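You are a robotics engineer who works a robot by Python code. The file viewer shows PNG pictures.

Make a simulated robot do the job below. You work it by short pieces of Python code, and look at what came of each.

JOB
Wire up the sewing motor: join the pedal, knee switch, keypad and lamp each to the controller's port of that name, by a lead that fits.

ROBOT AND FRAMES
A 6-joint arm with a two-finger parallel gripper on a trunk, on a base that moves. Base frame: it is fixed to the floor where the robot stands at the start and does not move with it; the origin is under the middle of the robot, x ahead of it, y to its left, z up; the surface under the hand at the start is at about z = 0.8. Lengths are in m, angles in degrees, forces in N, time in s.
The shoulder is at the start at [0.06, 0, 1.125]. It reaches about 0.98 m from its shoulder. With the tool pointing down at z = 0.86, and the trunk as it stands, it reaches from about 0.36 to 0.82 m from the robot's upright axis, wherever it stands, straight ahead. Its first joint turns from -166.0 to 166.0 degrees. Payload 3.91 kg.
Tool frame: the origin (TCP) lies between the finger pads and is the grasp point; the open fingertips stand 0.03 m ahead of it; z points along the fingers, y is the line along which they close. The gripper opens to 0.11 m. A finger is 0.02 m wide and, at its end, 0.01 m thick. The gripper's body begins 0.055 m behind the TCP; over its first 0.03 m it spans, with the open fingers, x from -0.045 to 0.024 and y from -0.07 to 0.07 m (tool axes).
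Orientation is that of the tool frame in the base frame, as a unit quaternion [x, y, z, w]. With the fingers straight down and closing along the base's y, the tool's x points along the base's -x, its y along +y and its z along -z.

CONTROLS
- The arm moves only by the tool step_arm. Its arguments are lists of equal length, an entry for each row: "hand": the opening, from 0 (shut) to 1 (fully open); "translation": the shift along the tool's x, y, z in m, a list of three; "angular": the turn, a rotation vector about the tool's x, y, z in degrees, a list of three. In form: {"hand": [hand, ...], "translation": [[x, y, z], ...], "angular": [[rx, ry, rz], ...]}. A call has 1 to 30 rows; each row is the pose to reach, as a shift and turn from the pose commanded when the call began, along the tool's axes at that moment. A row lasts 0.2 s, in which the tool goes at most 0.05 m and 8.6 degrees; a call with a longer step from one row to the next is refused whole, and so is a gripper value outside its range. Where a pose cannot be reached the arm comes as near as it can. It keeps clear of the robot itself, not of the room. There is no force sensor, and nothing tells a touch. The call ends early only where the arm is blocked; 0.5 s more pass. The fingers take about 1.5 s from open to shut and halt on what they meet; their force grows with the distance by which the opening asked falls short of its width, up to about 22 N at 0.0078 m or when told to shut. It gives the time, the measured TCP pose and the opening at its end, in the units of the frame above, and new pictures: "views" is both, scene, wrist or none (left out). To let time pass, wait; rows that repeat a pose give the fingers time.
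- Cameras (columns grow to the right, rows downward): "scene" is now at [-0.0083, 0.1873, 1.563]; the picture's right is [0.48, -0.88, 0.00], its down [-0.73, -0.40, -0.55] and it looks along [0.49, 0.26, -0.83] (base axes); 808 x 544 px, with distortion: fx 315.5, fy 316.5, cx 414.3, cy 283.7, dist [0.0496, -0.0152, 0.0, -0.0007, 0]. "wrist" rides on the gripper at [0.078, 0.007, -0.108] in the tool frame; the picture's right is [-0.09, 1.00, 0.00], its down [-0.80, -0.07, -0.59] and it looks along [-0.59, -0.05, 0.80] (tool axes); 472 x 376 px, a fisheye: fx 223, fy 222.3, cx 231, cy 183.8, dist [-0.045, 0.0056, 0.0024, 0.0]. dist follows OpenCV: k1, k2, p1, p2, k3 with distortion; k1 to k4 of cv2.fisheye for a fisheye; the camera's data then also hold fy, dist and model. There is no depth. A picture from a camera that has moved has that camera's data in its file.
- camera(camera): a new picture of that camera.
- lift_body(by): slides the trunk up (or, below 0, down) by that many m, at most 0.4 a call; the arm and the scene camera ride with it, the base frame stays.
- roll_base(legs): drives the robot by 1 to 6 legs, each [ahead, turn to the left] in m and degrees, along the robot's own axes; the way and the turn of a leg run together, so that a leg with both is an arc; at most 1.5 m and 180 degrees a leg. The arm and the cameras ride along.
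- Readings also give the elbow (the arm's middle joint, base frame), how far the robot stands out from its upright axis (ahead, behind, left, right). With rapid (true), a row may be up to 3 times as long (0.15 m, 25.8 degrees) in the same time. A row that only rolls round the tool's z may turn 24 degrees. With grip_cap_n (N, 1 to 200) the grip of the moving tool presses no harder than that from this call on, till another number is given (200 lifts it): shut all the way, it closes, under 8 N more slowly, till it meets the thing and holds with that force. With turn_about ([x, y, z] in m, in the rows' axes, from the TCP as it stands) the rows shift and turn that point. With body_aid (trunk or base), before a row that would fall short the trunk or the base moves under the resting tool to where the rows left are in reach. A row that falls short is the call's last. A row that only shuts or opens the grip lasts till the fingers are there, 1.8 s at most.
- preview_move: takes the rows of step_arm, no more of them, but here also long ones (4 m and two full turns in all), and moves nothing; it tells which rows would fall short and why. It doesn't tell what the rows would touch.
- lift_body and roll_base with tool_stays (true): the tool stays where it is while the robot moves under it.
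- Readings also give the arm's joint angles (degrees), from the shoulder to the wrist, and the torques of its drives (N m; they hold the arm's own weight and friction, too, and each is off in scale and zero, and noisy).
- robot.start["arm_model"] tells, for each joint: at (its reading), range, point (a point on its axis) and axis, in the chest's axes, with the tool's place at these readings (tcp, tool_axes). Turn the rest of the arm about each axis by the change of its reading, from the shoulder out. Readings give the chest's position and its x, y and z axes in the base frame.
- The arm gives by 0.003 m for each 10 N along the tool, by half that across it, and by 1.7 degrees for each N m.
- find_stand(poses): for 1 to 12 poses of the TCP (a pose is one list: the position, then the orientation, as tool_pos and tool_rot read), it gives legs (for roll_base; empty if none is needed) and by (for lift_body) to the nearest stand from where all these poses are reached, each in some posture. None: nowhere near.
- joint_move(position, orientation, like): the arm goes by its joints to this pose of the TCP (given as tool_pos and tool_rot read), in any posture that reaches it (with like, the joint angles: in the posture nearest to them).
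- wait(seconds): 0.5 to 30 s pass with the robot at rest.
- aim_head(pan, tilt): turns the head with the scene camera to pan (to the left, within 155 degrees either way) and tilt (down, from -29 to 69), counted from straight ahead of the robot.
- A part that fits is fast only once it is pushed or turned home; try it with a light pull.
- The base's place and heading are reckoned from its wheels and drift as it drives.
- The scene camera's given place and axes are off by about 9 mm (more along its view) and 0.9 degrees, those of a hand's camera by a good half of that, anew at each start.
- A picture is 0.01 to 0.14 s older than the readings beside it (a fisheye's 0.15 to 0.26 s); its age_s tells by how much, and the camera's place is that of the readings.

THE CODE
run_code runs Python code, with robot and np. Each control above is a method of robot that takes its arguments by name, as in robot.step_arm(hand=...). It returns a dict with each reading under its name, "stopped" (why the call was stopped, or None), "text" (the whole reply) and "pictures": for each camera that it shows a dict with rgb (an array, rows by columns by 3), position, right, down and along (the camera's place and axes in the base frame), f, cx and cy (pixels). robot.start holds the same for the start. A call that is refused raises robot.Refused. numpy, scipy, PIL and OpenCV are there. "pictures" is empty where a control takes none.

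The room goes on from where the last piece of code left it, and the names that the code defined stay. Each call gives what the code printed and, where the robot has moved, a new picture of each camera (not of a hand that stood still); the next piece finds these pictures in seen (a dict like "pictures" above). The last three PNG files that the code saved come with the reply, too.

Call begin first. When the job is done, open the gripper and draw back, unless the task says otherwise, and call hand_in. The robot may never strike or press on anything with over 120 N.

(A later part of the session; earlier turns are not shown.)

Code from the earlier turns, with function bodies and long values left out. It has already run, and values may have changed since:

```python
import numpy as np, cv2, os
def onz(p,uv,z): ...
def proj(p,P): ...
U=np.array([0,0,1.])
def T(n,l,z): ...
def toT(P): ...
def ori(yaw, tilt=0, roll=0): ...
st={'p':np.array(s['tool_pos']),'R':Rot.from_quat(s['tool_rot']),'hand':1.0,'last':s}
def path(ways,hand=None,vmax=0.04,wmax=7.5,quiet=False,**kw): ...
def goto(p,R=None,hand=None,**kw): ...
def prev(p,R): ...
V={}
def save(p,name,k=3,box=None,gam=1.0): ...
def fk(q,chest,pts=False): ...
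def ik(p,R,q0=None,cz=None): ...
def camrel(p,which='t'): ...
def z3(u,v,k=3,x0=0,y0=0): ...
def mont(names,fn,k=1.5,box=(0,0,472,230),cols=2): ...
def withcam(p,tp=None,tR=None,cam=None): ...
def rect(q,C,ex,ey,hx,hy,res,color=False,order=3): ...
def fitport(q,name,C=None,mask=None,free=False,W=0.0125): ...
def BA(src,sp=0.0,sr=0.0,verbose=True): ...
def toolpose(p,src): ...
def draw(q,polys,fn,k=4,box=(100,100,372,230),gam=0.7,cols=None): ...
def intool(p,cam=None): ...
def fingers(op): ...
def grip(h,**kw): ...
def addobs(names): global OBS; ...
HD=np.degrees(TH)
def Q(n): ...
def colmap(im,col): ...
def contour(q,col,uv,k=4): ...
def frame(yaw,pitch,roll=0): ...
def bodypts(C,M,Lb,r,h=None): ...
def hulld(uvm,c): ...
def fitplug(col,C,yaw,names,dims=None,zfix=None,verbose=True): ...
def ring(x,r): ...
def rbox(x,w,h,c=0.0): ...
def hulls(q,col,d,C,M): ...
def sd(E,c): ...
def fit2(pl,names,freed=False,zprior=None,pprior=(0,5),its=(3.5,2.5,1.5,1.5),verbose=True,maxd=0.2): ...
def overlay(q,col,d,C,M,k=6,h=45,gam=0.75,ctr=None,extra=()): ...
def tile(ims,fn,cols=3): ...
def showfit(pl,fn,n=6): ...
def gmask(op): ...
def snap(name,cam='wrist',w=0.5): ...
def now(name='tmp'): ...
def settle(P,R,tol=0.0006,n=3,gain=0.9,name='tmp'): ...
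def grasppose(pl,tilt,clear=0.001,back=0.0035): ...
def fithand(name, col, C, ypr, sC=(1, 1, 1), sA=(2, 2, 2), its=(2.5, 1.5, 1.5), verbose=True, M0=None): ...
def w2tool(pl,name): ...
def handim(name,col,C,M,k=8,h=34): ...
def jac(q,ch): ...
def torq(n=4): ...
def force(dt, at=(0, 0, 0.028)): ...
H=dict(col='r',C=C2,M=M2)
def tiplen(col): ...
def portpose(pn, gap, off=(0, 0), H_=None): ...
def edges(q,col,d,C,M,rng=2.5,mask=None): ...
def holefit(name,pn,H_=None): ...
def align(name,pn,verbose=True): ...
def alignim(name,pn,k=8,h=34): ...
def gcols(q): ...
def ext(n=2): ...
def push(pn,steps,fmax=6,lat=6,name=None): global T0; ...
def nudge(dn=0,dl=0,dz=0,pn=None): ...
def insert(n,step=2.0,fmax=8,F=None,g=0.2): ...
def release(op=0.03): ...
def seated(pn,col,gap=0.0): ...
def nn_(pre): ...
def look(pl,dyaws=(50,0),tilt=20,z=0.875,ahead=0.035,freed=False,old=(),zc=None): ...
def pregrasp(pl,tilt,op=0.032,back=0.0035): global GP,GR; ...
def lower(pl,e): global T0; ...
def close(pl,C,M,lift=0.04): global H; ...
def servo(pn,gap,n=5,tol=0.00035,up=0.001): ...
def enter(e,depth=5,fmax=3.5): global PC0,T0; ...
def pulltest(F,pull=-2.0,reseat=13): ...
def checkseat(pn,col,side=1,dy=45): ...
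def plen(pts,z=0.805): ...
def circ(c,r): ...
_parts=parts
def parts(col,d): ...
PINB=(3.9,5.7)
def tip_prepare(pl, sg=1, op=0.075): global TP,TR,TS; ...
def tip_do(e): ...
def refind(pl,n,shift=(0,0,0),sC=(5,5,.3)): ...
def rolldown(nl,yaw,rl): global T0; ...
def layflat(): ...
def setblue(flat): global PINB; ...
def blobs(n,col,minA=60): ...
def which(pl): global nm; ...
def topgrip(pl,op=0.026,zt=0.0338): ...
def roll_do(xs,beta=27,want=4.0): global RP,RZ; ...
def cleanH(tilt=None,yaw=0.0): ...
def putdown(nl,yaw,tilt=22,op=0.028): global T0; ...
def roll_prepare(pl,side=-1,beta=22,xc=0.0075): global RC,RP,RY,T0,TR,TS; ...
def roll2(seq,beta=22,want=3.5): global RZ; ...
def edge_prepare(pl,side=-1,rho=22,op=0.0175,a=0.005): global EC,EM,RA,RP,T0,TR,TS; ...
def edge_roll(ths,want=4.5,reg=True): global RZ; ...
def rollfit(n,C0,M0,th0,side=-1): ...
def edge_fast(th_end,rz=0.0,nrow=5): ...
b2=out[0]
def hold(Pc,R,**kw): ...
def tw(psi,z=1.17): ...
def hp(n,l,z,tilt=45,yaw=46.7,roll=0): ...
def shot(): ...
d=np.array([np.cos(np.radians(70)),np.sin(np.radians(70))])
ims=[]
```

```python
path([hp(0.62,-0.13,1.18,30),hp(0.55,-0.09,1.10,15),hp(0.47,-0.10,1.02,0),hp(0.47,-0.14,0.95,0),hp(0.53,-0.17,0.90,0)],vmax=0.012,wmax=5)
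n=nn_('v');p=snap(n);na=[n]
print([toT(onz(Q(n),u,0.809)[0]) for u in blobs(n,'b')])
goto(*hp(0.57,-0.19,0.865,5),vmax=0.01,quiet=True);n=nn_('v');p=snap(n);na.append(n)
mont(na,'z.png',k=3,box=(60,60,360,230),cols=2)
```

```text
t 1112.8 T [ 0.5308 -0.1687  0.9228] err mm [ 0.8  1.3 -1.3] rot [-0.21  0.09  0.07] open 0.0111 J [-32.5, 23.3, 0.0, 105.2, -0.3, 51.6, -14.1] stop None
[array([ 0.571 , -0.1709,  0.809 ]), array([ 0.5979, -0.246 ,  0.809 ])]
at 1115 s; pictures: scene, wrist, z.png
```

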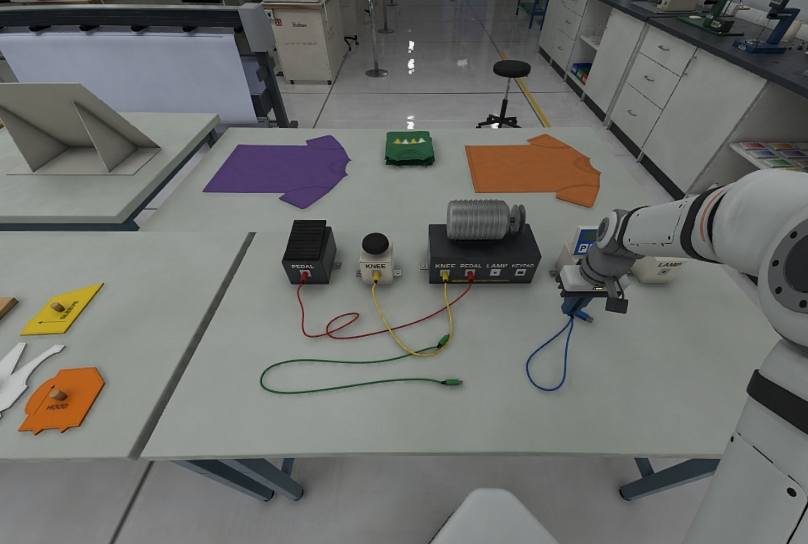

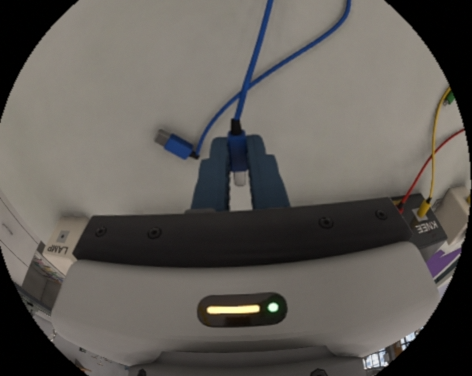

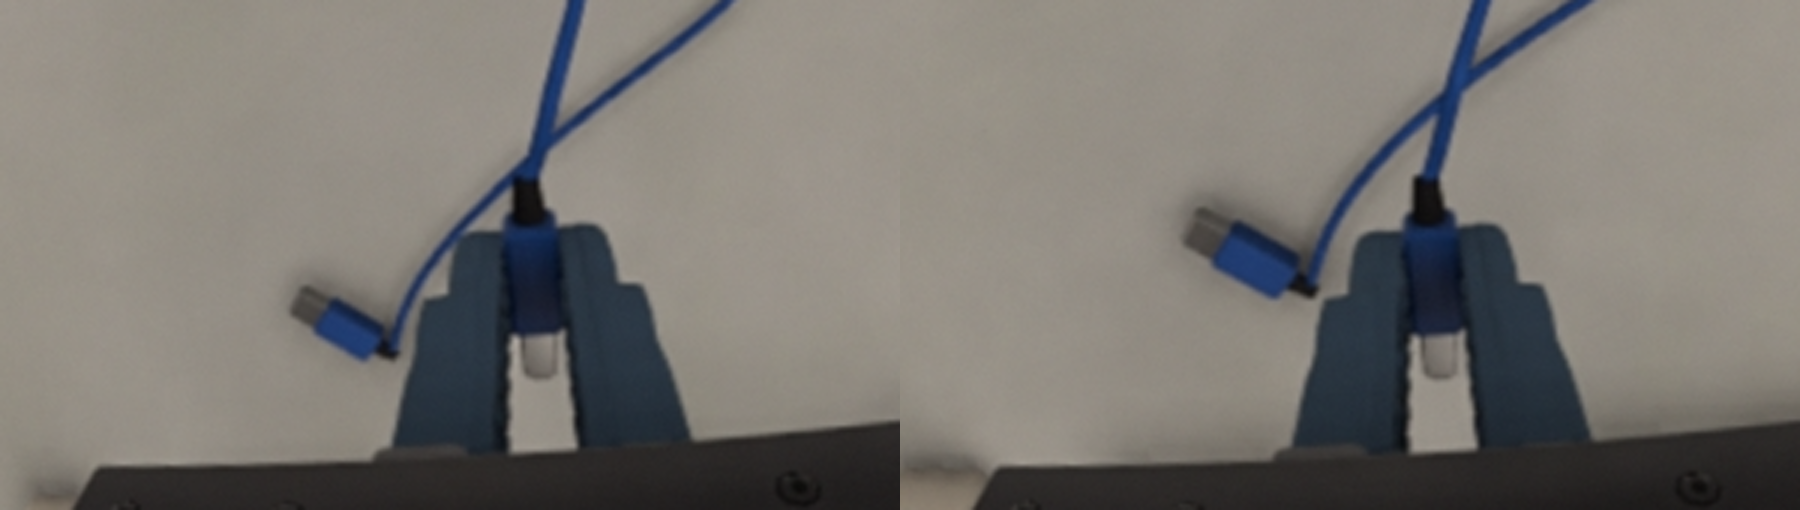

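```python
goto(*hp(0.565,-0.225,0.87,10,yaw=-10),vmax=0.01,wmax=5,quiet=True);n=nn_('v');p=snap(n);na.append(n)
pl=dict(col='b',C=T(0.5979,-0.246,0.809),yaw=HD-125,pitch=0,roll=0)
out=[]
for flat in (0,1):
    setblue(flat);out.append(fit2(pl,na[1:],zprior=(0.8087 if flat else 0.8102,0.0005),pprior=(0,1),its=(6,4,2.5,1.5,1.5)));showfit(out[-1],'z%d.png'%flat)
setblue(0)
```

```text
Traceback (most recent call last):
  File "code101", line 5, in <module>
    setblue(flat);out.append(fit2(pl,na[1:],zprior=(0.8087 if flat else 0.8102,0.0005),pprior=(0,1),its=(6,4,2.5,1.5,1.5)));showfit(out[-1],'z%d.png'%flat)
                             ~~~~^^^^^^^^^^^^^^^^^^^^^^^^^^^^^^^^^^^^^^^^^^^^^^^^^^^^^^^^^^^^^^^^^^^^^^^^^^^^^^^^^^^^^^^^^
  File "code19", line 64, in fit2
    if verbose: print(col,toT(out['C']),'ypr',x[3:6].round(1),'dims',x[6:11].round(2),'rms',np.sqrt(np.mean(o.fun**2)).round(2),[n for n,q in qs],'shift',np.abs(x[11:]).max().round(1))
                                                                                                                                                          ~~~~~~~~~~~~~~~~~~^^
ValueError: zero-size array to reduction operation maximum which has no identity
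at 1119 s; pictures: scene, wrist
```

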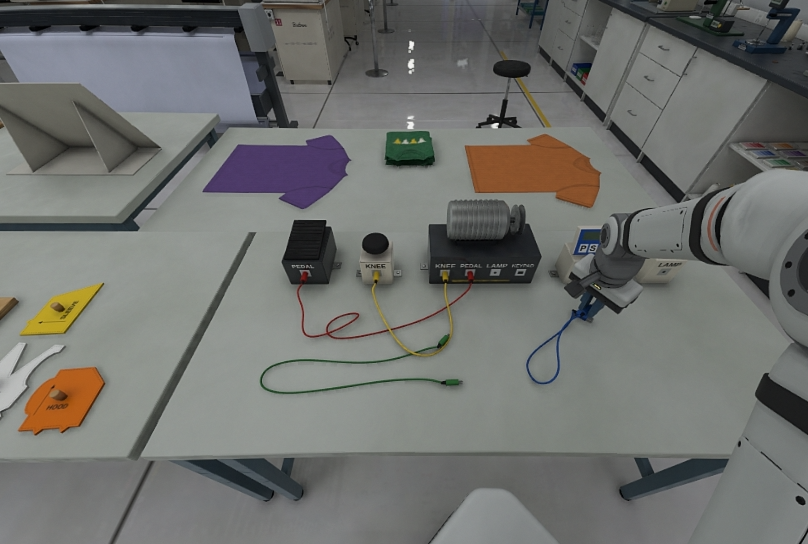

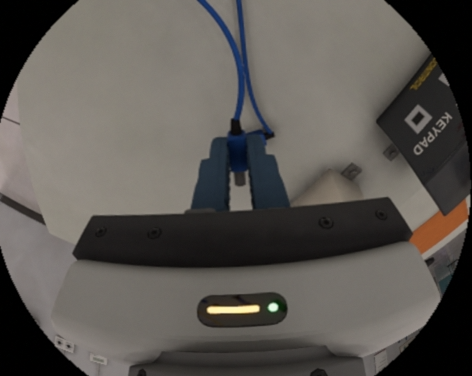

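```python
na=[]
for a in [(0.555,-0.275,0.86,10,10),(0.60,-0.31,0.86,10,46.7)]:
    goto(*hp(*a),vmax=0.01,wmax=5,quiet=True);n=nn_('v');p=snap(n);na.append(n)
    print([toT(onz(Q(n),u,0.809)[0]) for u in blobs(n,'b')])
mont(na,'z.png',k=3,box=(160,40,460,210),cols=2)
```

```text
[array([ 0.5976, -0.2457,  0.809 ]), array([ 0.5817, -0.2952,  0.809 ])]
[array([ 0.6001, -0.2461,  0.809 ]), array([ 0.6327, -0.3094,  0.809 ])]
at 1123 s; pictures: scene, wrist, z.png
```

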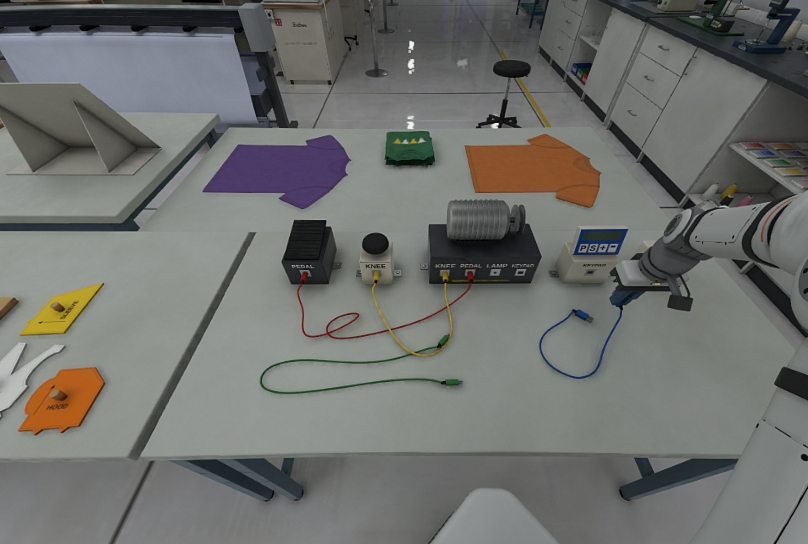

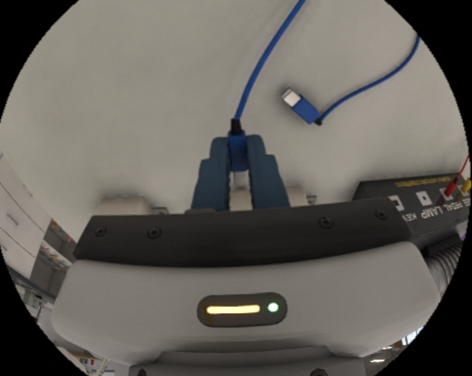

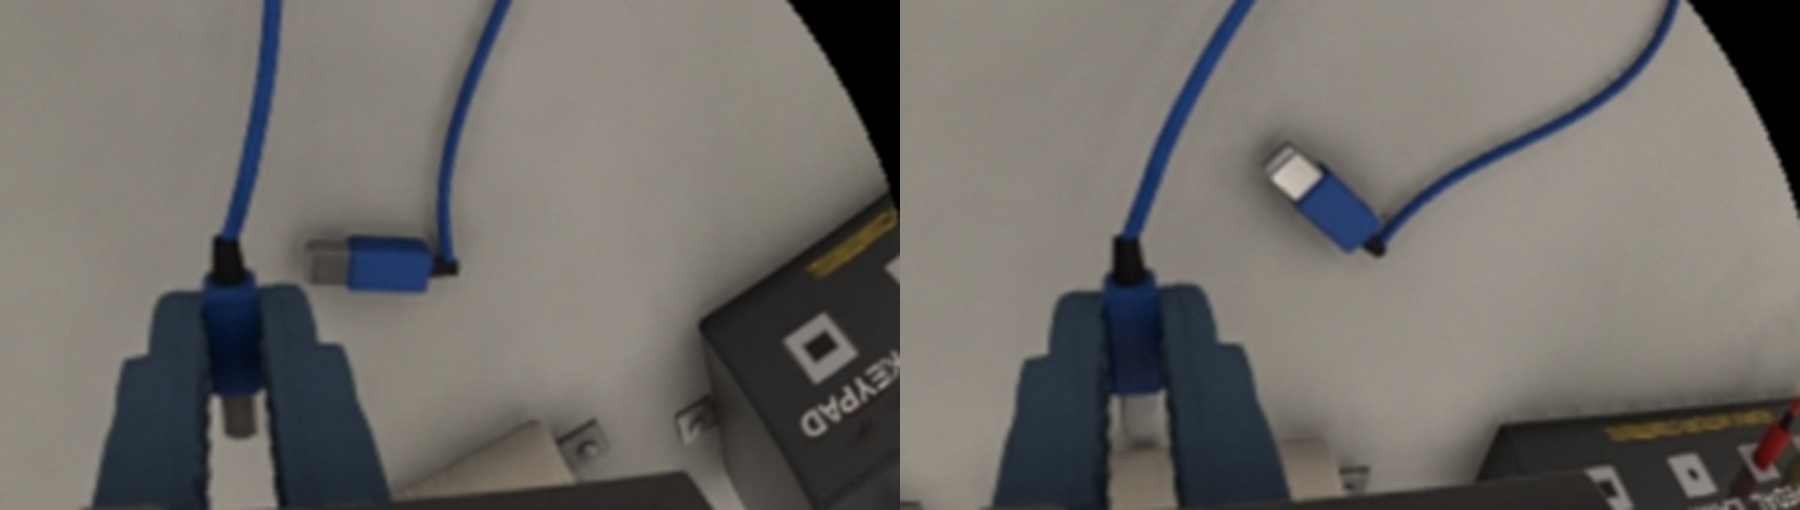

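```python
pl=dict(col='b',C=T(0.5985,-0.246,0.809),yaw=HD-128,pitch=0,roll=0)
out=[]
for flat in (0,1):
    setblue(flat);out.append(fit2(pl,na,zprior=(0.8087 if flat else 0.8102,0.0005),pprior=(0,1),its=(6,4,2.5,1.5,1.5)));showfit(out[-1],'z%d.png'%flat)
setblue(0)
```

```text
b [ 0.5996 -0.2463  0.8101] ypr [-87.3  11.6 -15.4] dims [24.5   5.75 13.6  10.    7.2 ] rms 1.69 ['v_203'] shift 0.0
b [ 0.6    -0.2463  0.8083] ypr [-87.3   9.6  -1. ] dims [24.5   7.2  13.6  10.    5.75] rms 1.41 ['v_203'] shift 0.1
at 1123 s; pictures: z0.png, z1.png
```

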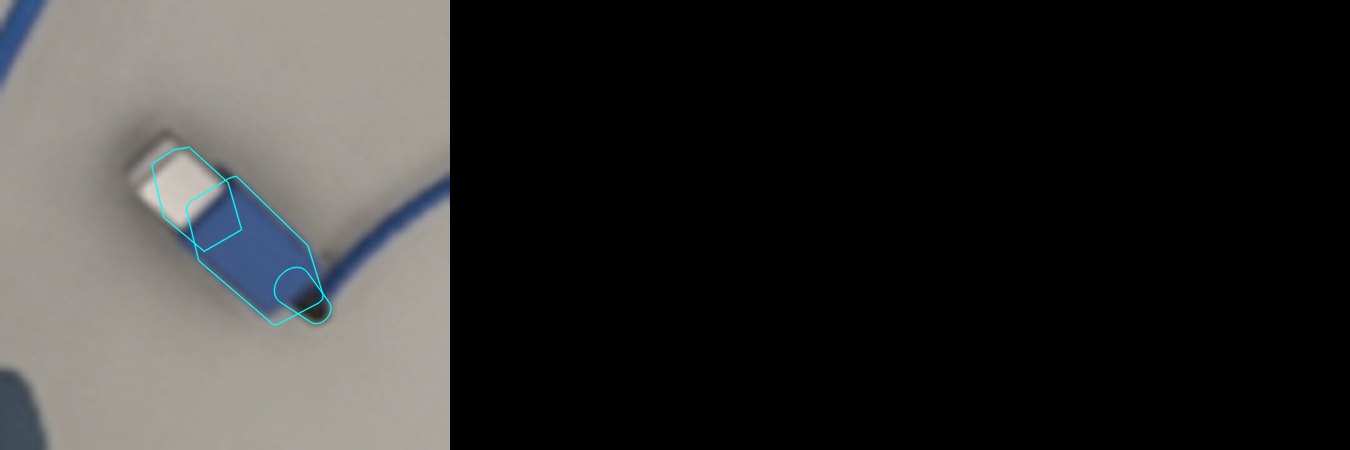

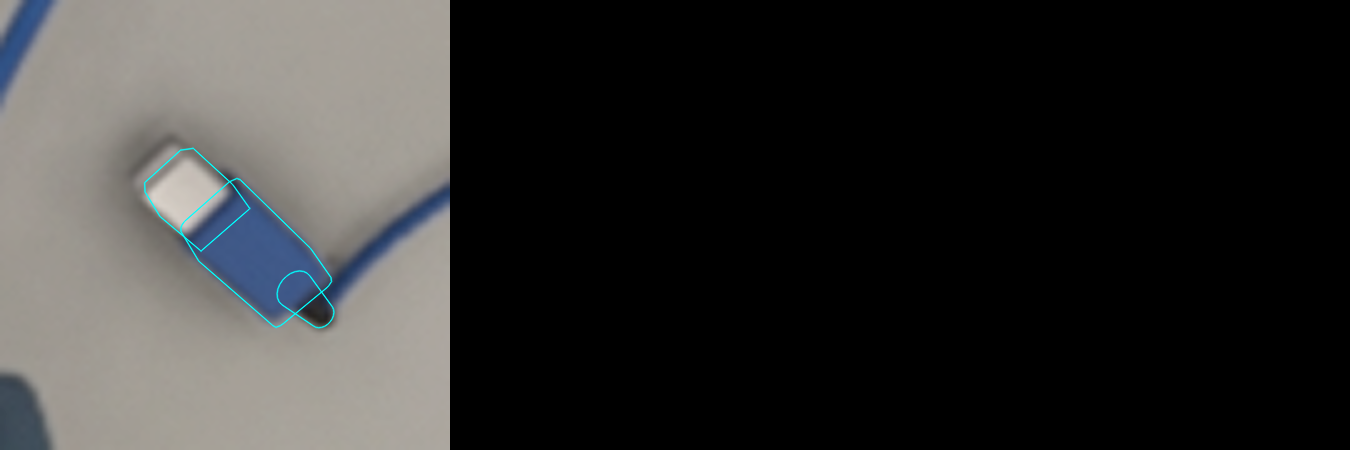

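```python
b1=out[1];b1['pitch']=0;b1['roll']=0
c=putdown((0.53,-0.34),46.7,tilt=0,op=0.028);b2['C']=c;b2['yaw']=46.7;print(toT(c))
goto(st['p']+U*0.02,hand=1.0,quiet=True);grip(1.0)
setblue(1)
q=None
for y in (0,-40,-87): 
    q,e=ik(T(0.58,-0.27,0.885),ori(y,5),q);print(q,e)
nm=look(b1,(70,0),tilt=5,z=0.885,ahead=0.02)
b1=fit2(b1,nm,zprior=(0.8087,0.0005),pprior=(0,1),its=(6,4,2.5,1.5,1.5));showfit(b1,'z.png')
```

```text
down at 0.832 [ 0.3  1.  -2.5]
[ 0.5309 -0.3387  0.8095]
[-25.  34.   0.  94.  -3.  47.  27.] 0.0
[-26.  35.   0.  92.  -6.  51.  69.] 0.0
[-26.  37.   0.  89.  -6.  56. 116.] 0.0
b [ 0.5989 -0.2463  0.8077] ypr [-85.7  -2.9  -0.3] dims [24.5   7.2  13.6  10.    5.75] rms 0.99 ['v_204', 'v_205'] shift 0.2
at 1141 s; pictures: scene, wrist, z.png
```

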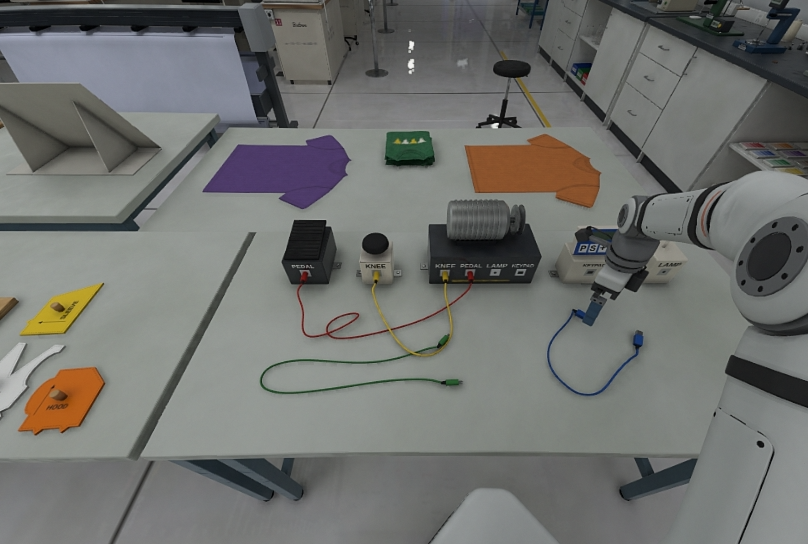

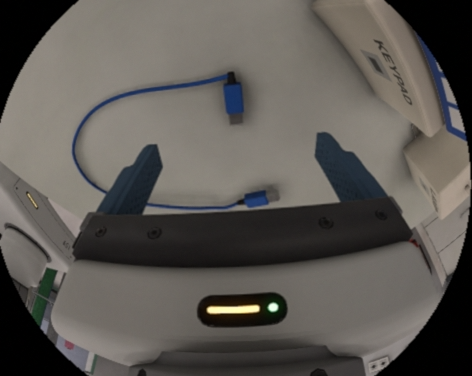

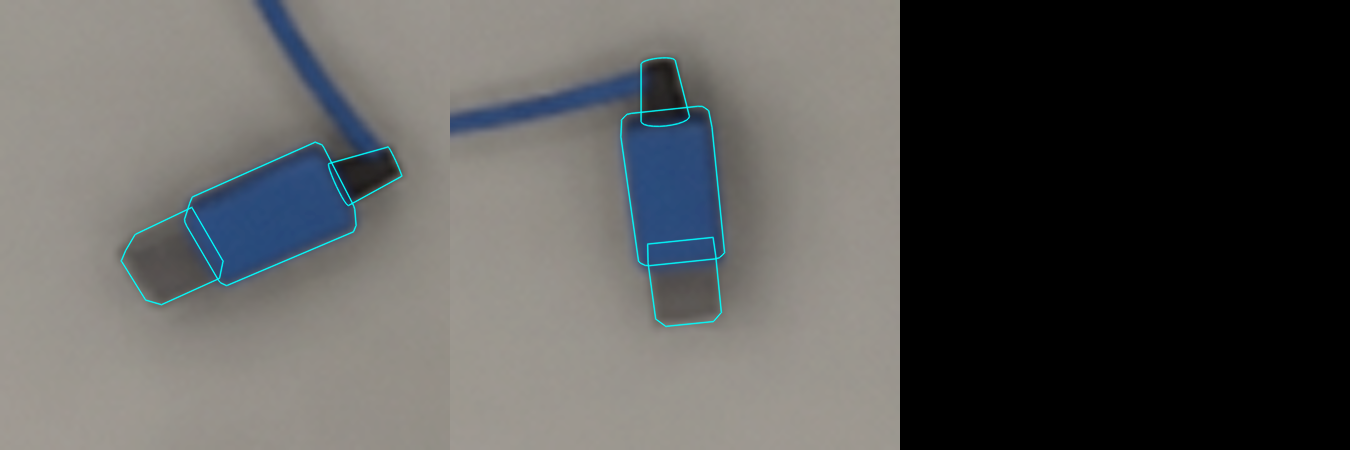

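```python
b1['pitch']=0;b1['roll']=0;b1['C'][2]=0.8083
R=ori(b1['yaw'],0);d=frame(b1['yaw'],0)[:,0];P=b1['C']+d*0.003;P[2]=0.8325
goto(P+U*0.035,R,hand=0.026/0.11,quiet=True);grip(0.026/0.11)
goto(P+U*0.012,R,vmax=0.012,quiet=True);n=nn_('g');snap(n)
C,M=w2tool(b1,n);C,M=fithand(n,'b',C,M,(1.5,1.5,.5),(1,.2,.5),its=(3.5,2.5,1.5,1.5))
e=R.apply(C-R.inv().apply(b1['C']-st['p']))*[1,1,.5];print('corr',(toT(e)*1e3).round(1))
goto(P+e,vmax=0.004,quiet=True);n=nn_('g');snap(n);C,M=w2tool(b1,n);C,M=fithand(n,'b',C,M,(1.5,1.5,.7),(1,.2,.5),its=(3.5,2.5,1.5,1.5))
tile([handim(n,'b',C,M,7)]+close(b1,C,M,0.03),'z.png',3)
```

```text
inhand g_206 C [ 1.1  0.  38.6] axis yaw -0.3 tilt 2.9 delta [ 0.7   0.54 -1.57 -0.27 -2.69  0.08] n [66, 21, 29] rms 1.45
corr [-1.2 -1.4 -1.2]
inhand g_207 C [ 0.9 -0.  28.6] axis yaw -0.6 tilt 0.4 delta [ 1.78  0.27 -3.84 -0.51 -0.17 -0.01] n [33, 23, 28] rms 1.19
opening 0.014
inhand g_208 C [ 0.8 -0.  28.7] axis yaw -0.5 tilt 0.6 delta [ 0.1  -0.05 -0.07  0.12 -0.24 -0.64] n [13, 23, 31] rms 0.98
opening 0.014
inhand g_209 C [ 0.7 -0.  28.6] axis yaw -0.5 tilt -0.1 delta [ 0.1   0.01  0.1  -0.02  0.72 -0.02] n [18, 23, 31] rms 1.01
at 1148 s; pictures: scene, wrist, z.png
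```

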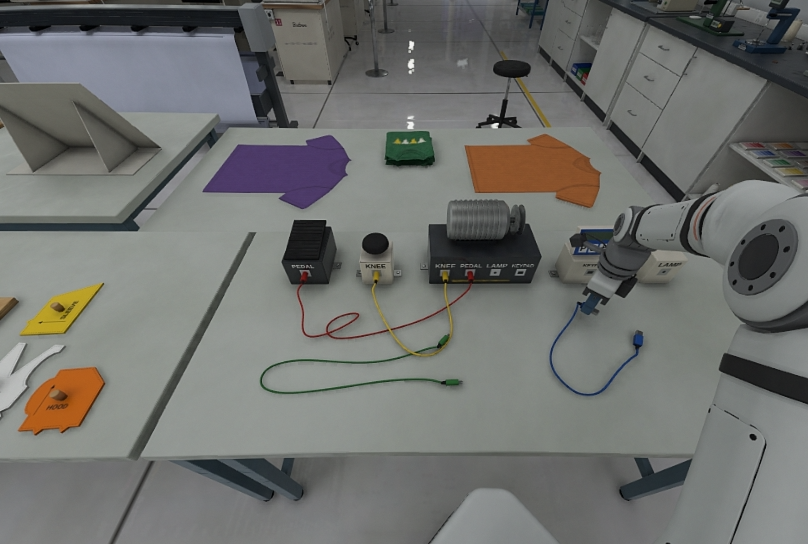

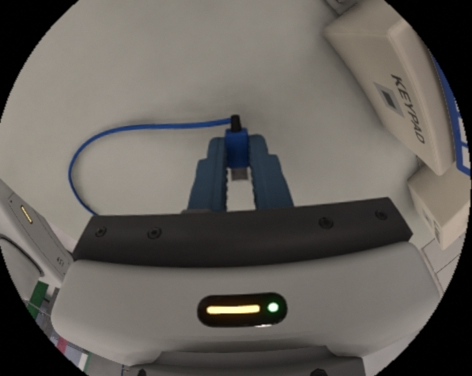

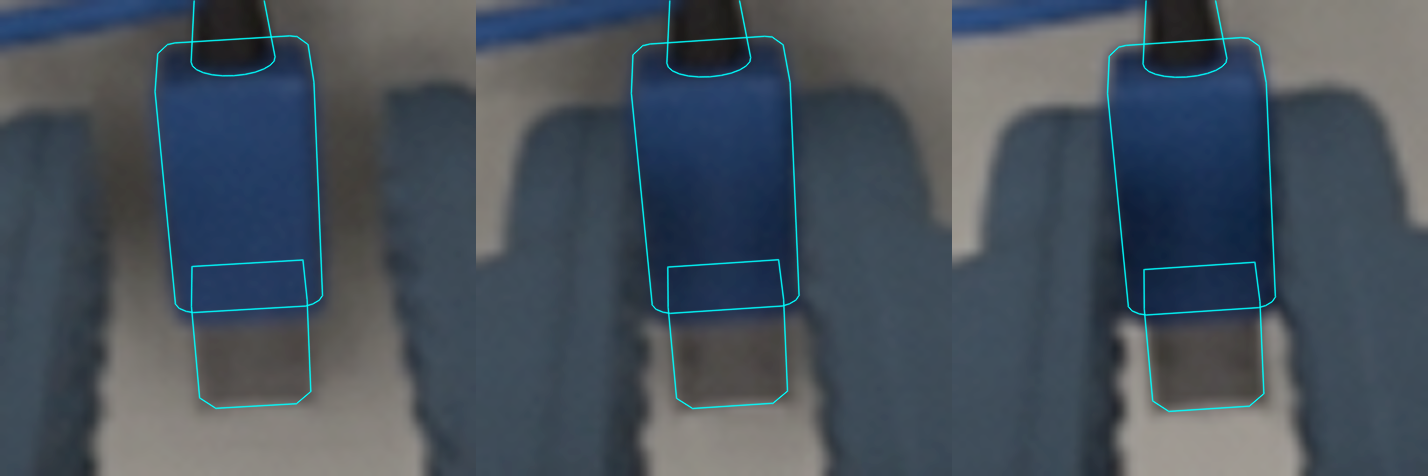

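```python
cleanH(0,0);H['C']=np.array([0.0025,0,0.0255])
path([hp(0.57,-0.25,0.92,0,-70),hp(0.52,-0.28,1.02,0,-20),hp(0.51,-0.31,1.12,10,30),hp(0.53,-0.33,1.20,30,46.7)],vmax=0.015,wmax=6)
def shot(box=(600,300,680,380)):
    n=nn_('s');p=snap(n,'scene');ims.append(cv2.resize(p['rgb'][box[1]:box[3],box[0]:box[2]],None,fx=6,fy=6,interpolation=cv2.INTER_CUBIC))
ims=[];shot()
for a in [(0.54,-0.335,1.24,30),(0.55,-0.335,1.265,30),(0.56,-0.335,1.28,30),(0.57,-0.335,1.29,30),(0.575,-0.335,1.30,30)]:
    goto(*hp(*a),vmax=0.004,wmax=4,quiet=True);shot()
tile(ims,'z.png',3)
```

```text
t 1154.9 T [ 0.5201 -0.3279  1.225 ] err mm [0.6 2.1 1.7] rot [-0.09 -0.12 -0.13] open 0.014 J [-9.7, 9.3, 0.0, 80.7, 19.1, 66.2, -41.0] stop None
at 1166 s; pictures: scene, wrist, z.png
```

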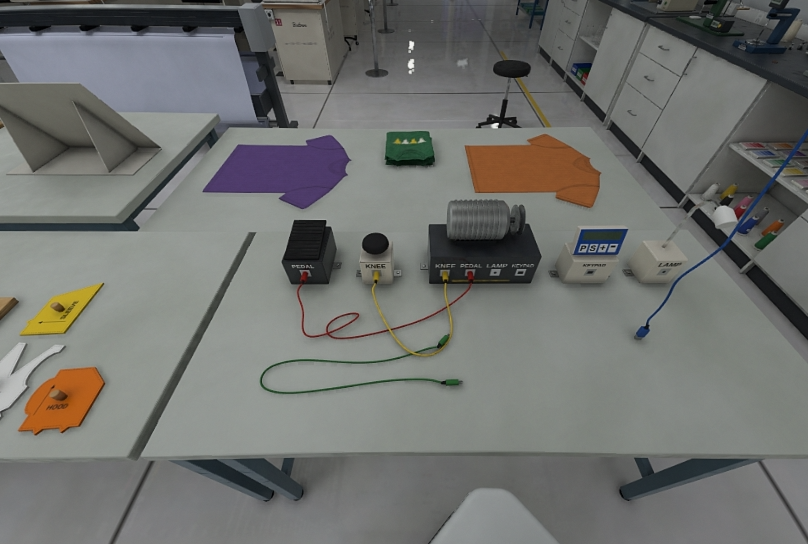

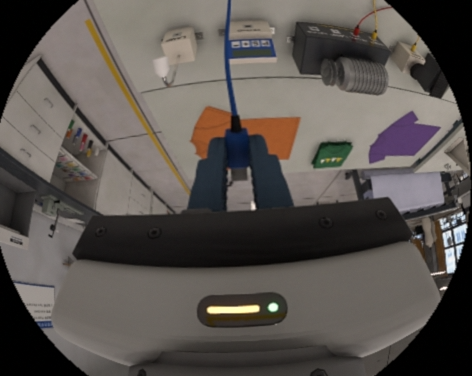

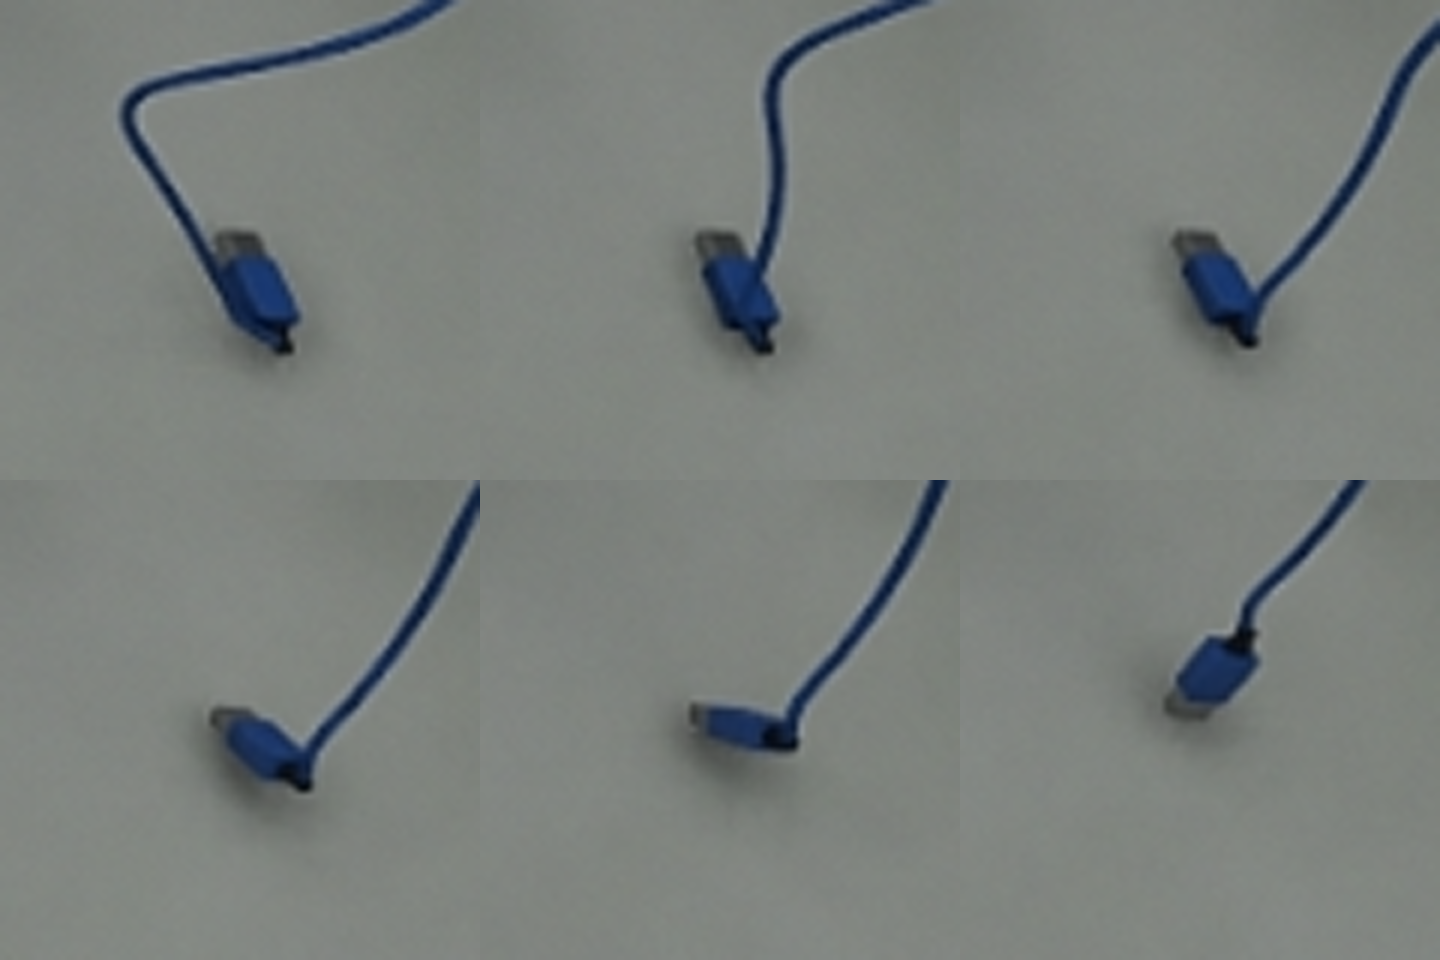

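```python
ims=[]
for a in [(0.545,-0.335,1.299,30),(0.52,-0.335,1.295,30),(0.49,-0.335,1.288,30),(0.47,-0.335,1.275,30),(0.455,-0.335,1.255,30),(0.44,-0.33,1.235,25)]:
    goto(*hp(*a),vmax=0.004,wmax=4,quiet=True);shot((610,305,690,385))
tile(ims,'z.png',3)
```

```text
at 1182 s; pictures: scene, wrist, z.png
```

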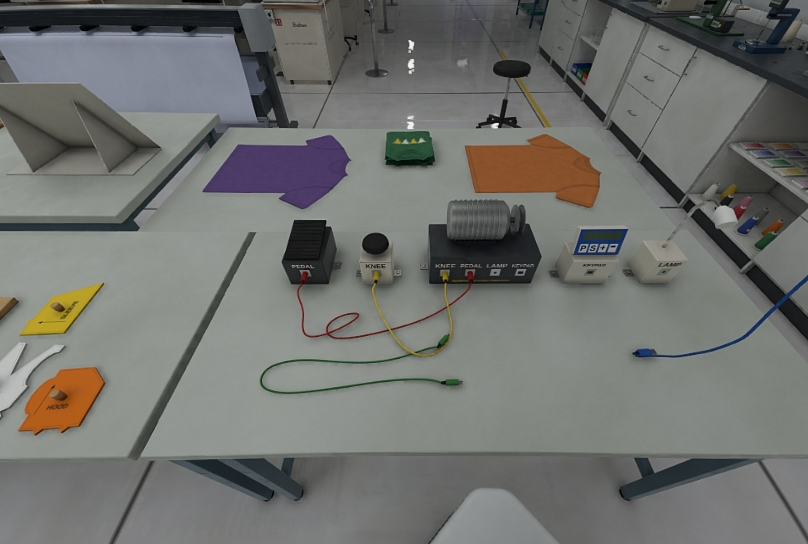

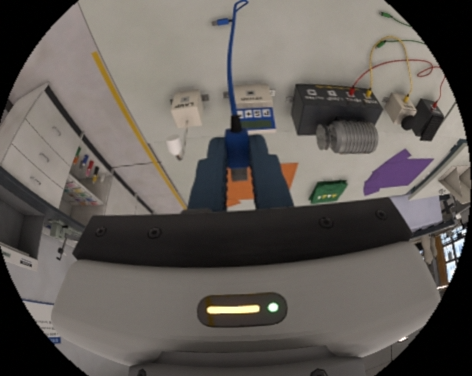

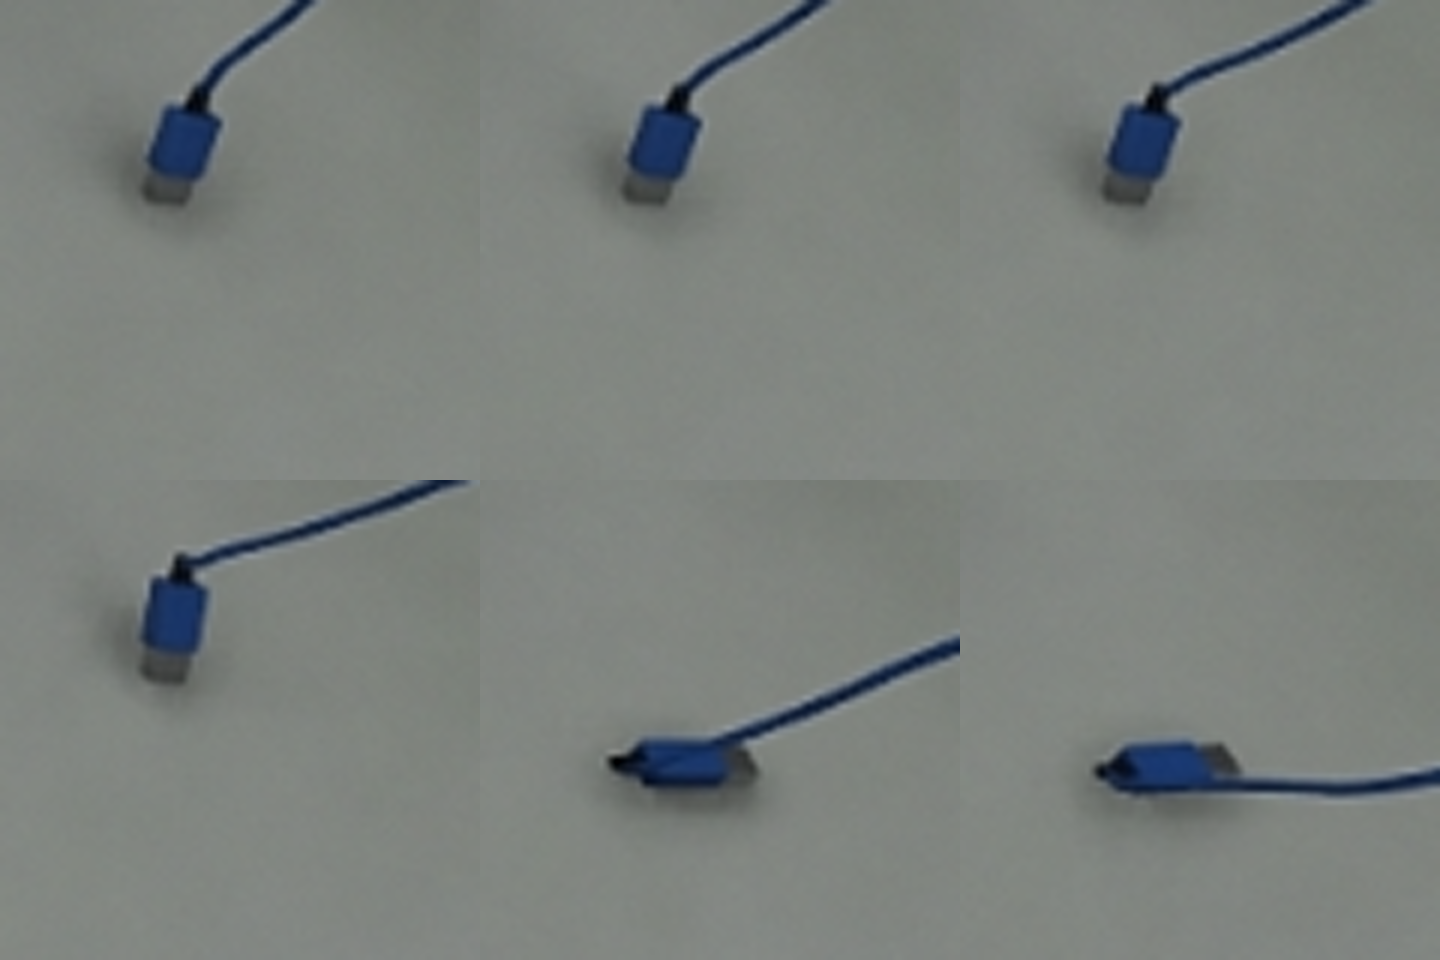

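```python
path([hp(0.44,-0.26,1.18,15),hp(0.43,-0.19,1.10,5),hp(0.45,-0.16,1.02,0),hp(0.49,-0.19,0.94,0),hp(0.52,-0.27,0.865,0)],vmax=0.012,wmax=5)
n=nn_('v');p=snap(n);na=[n]
print([toT(onz(Q(n),u,0.809)[0]) for u in blobs(n,'b')])
save(p,'z.png',5,(80,50,300,200))
```

```text
t 1191.1 T [ 0.5238 -0.2702  0.8902] err mm [ 1.3 -0.2 -0.3] rot [-0.06  0.15 -0.29] open 0.014 J [-21.6, 29.1, 0.0, 101.5, 0.0, 49.5, -24.9] stop None
[array([ 0.4968, -0.3454,  0.809 ]), array([ 0.5464, -0.2708,  0.809 ])]
at 1192 s; pictures: scene, wrist, z.png
```

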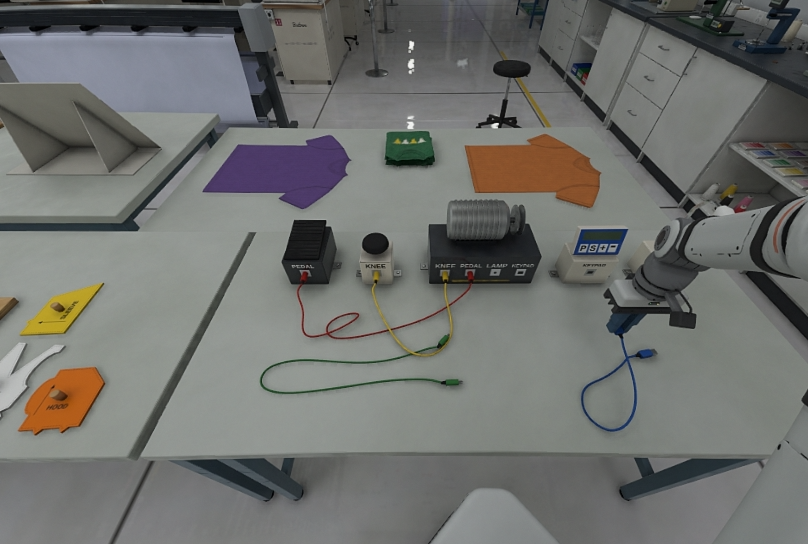

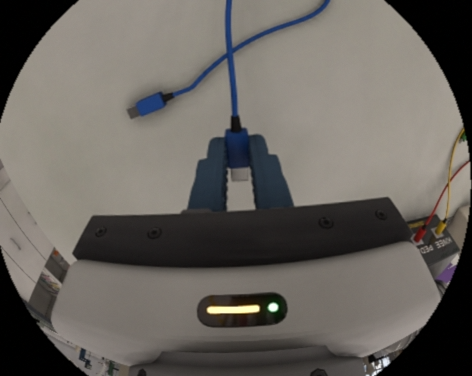

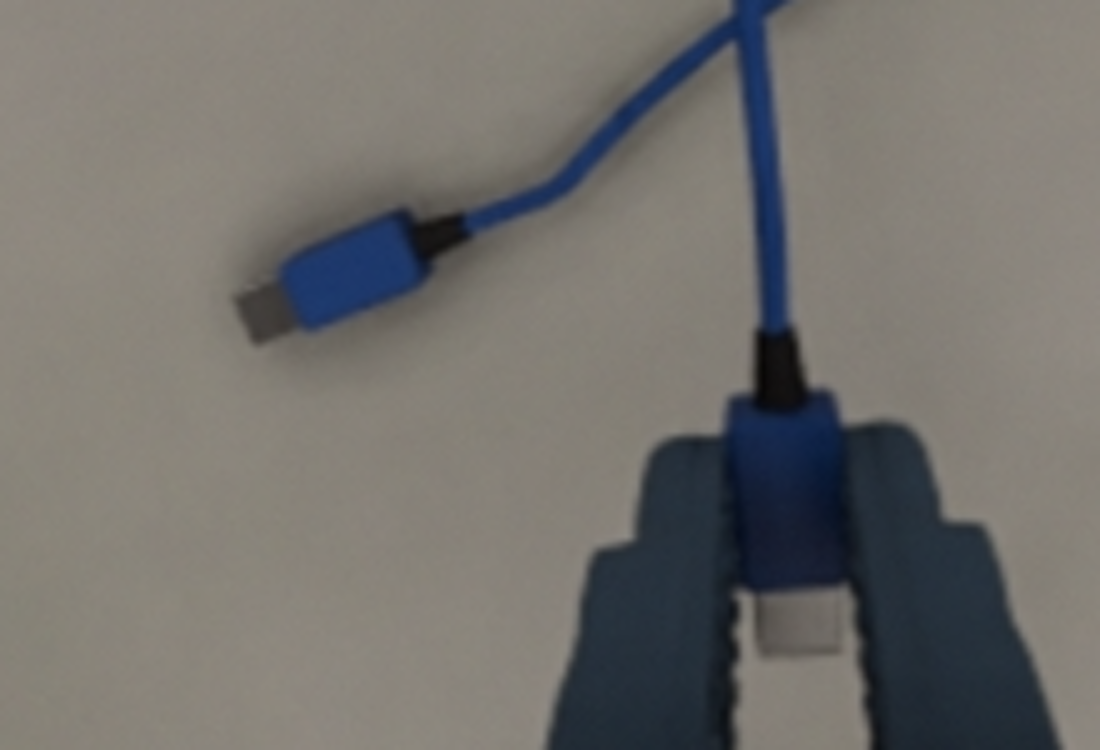

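```python
pl=dict(col='b',C=T(0.4968,-0.3454,0.809),yaw=HD-75,pitch=0,roll=0)
out=[]
for flat in (0,1):
    setblue(flat);out.append(fit2(pl,na,zprior=(0.8087 if flat else 0.8102,0.0005),pprior=(0,1),its=(6,4,2.5,1.5,1.5)))
b2=out[1]
goto(*hp(0.54,-0.16,0.85,0),vmax=0.012,quiet=True)
c=putdown((0.55,-0.15),46.7,tilt=0,op=0.03);b1['C']=c.copy();b1['C'][2]=0.8085;b1['yaw']=46.7;print(toT(c))
goto(st['p']+U*0.01,hand=1.0,quiet=True);grip(1.0)
nm=look(b1,(-55,55,0),tilt=20,z=0.875,ahead=0.03)
b1f=fit2(b1,nm,freed=True,pprior=(0,1),its=(6,4,2.5,1.5,1.5));showfit(b1f,'z.png')
```

```text
Traceback (most recent call last):
  File "code109", line 4, in <module>
    setblue(flat);out.append(fit2(pl,na,zprior=(0.8087 if flat else 0.8102,0.0005),pprior=(0,1),its=(6,4,2.5,1.5,1.5)))
                             ~~~~^^^^^^^^^^^^^^^^^^^^^^^^^^^^^^^^^^^^^^^^^^^^^^^^^^^^^^^^^^^^^^^^^^^^^^^^^^^^^^^^^^^^^
  File "code19", line 64, in fit2
    if verbose: print(col,toT(out['C']),'ypr',x[3:6].round(1),'dims',x[6:11].round(2),'rms',np.sqrt(np.mean(o.fun**2)).round(2),[n for n,q in qs],'shift',np.abs(x[11:]).max().round(1))
                                                                                                                                                          ~~~~~~~~~~~~~~~~~~^^
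ValueError: zero-size array to reduction operation maximum which has no identity
at 1192 s; pictures: none, as the robot has not moved
```

```python
out=[]
for flat in (0,1):
    setblue(flat);out.append(fit2(pl,na,zprior=(0.8087 if flat else 0.8102,0.0005),pprior=(0,1),its=(6,4,2.5,1.5,1.5),maxd=0.3))
b2=out[1]
goto(*hp(0.54,-0.16,0.85,0),vmax=0.012,quiet=True)
c=putdown((0.55,-0.15),46.7,tilt=0,op=0.03);b1['C']=c.copy();b1['C'][2]=0.8085;b1['yaw']=46.7;print(toT(c))
goto(st['p']+U*0.01,hand=1.0,quiet=True);grip(1.0)
nm=look(b1,(-55,55,0),tilt=20,z=0.875,ahead=0.03)
b1f=fit2(b1,nm,freed=True,pprior=(0,1),its=(6,4,2.5,1.5,1.5));showfit(b1f,'z.png')
```

```text
b [ 0.4963 -0.3443  0.8091] ypr [-31.7  -1.9 -18.5] dims [24.5   5.75 13.6  10.    7.2 ] rms 1.28 ['v_222'] shift 0.1
b [ 0.4965 -0.3447  0.8083] ypr [-31.6  -2.5  -1.6] dims [24.5   7.2  13.6  10.    5.75] rms 0.72 ['v_222'] shift 0.1
down at 0.8304 [ 0.5 -0.1 -2.9]
[ 0.5518 -0.149   0.8067]
b [ 0.5514 -0.15    0.8091] ypr [51.1 -3.1  1.5] dims [24.64  7.2  13.38  9.81  5.68] rms 0.79 ['v_223', 'v_224', 'v_225'] shift 0.7
at 1216 s; pictures: scene, wrist, z.png
```

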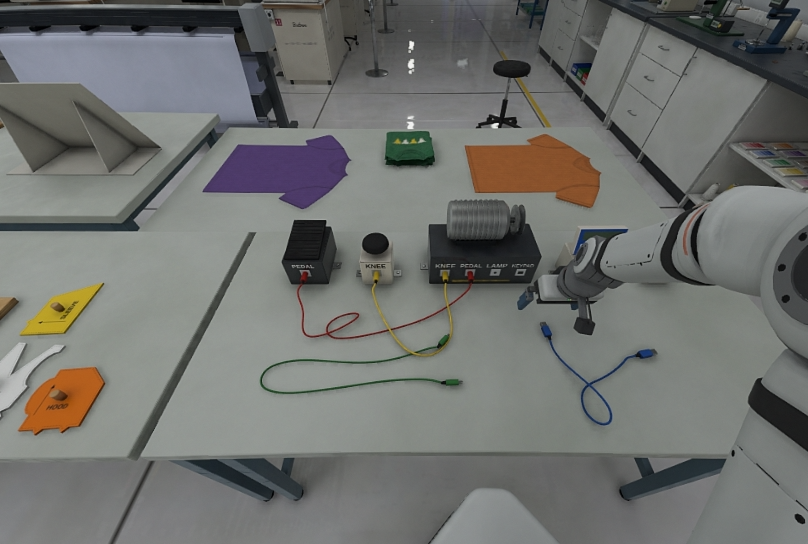

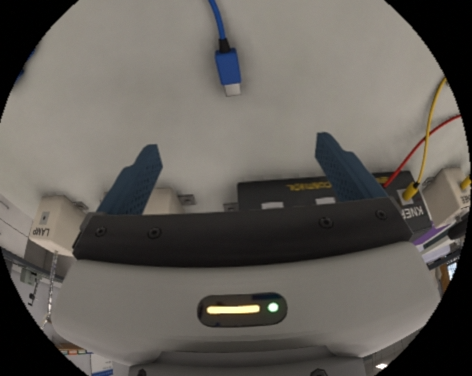

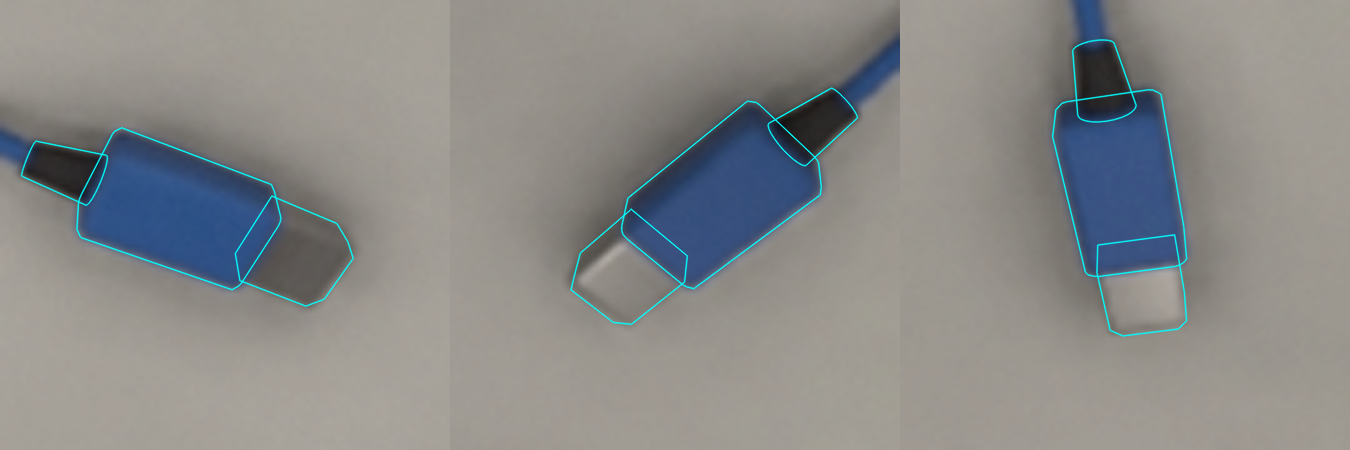

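```python
CH=[1.5,2.5]
def parts(col,d):
    if col!='b': return _parts(col,d)
    Lb,r,Lp,Lt,h=d;pw,ph=PINB
    boot=np.vstack([ring(-Lb/2,3.9),ring(-Lb/2-Lt,2.7)])
    body=np.vstack([rbox(-Lb/2,r-.7,h-.7,1),rbox(-Lb/2+.8,r,h,1.2),rbox(Lb/2-.8,r,h,1.2),rbox(Lb/2,r-.7,h-.7,1)])
    pin=np.vstack([rbox(Lb/2,pw,ph,.01),rbox(Lb/2+Lp-CH[1],pw,ph,.01),rbox(Lb/2+Lp,pw-CH[0],ph-CH[0],.01)])
    return [body*1e-3,boot*1e-3,pin*1e-3]
for CH in ([1.5,2.5],[1,1],[0.5,0.5],[0.1,0.1]):
    o=fit2(b1f,nm,freed=True,pprior=(0,5),its=(2.5,1.5,1.5))
    o2=fit2(dict(b1f,pitch=0,roll=0),nm,freed=True,pprior=(0,.05),its=(2.5,1.5,1.5))
ims=[]
for n in nm:
    q=Q(n);u=proj(q,b1f['C']+frame(b1f['yaw'],0)[:,0]*0.006)[0].astype(int)
    im=V[n]['rgb'][u[1]-30:u[1]+30,u[0]-30:u[0]+30].astype(float);im=np.clip((im-30)*1.7,0,255).astype(np.uint8)
    ims.append(cv2.resize(im,None,fx=10,fy=10,interpolation=cv2.INTER_CUBIC))
tile(ims,'z.png',3)
```

```text
b [ 0.5514 -0.15    0.8091] ypr [51.1 -3.2  1.6] dims [24.74  7.18 13.28  9.81  5.7 ] rms 0.78 ['v_223', 'v_224', 'v_225'] shift 0.7
b [ 0.5514 -0.1501  0.8086] ypr [51.3 -1.5  1.1] dims [24.54  7.24 13.24  9.78  5.64] rms 1.74 ['v_223', 'v_224', 'v_225'] shift 0.8
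b [ 0.5515 -0.1501  0.8088] ypr [51.1 -3.1  1.4] dims [24.77  7.21 12.85  9.83  5.67] rms 0.64 ['v_223', 'v_224', 'v_225'] shift 0.7
b [ 0.5514 -0.1501  0.8086] ypr [51.2 -1.8  1.4] dims [24.57  7.24 12.87  9.81  5.64] rms 1.94 ['v_223', 'v_224', 'v_225'] shift 0.8
b [ 0.5515 -0.1501  0.8087] ypr [51.1 -3.   1.4] dims [24.73  7.23 12.58  9.86  5.64] rms 0.63 ['v_223', 'v_224', 'v_225'] shift 0.7
b [ 0.5515 -0.1501  0.8085] ypr [51.2 -1.7  1.4] dims [24.65  7.25 12.52  9.79  5.61] rms 1.9 ['v_223', 'v_224', 'v_225'] shift 0.8
b [ 0.5515 -0.1501  0.8087] ypr [51.1 -3.   1.4] dims [24.73  7.23 12.34  9.85  5.63] rms 0.62 ['v_223', 'v_224', 'v_225'] shift 0.7
b [ 0.5515 -0.1501  0.8084] ypr [51.2 -1.7  1.3] dims [24.66  7.26 12.3   9.83  5.6 ] rms 1.88 ['v_223', 'v_224', 'v_225'] shift 0.8
at 1216 s; pictures: z.png
```

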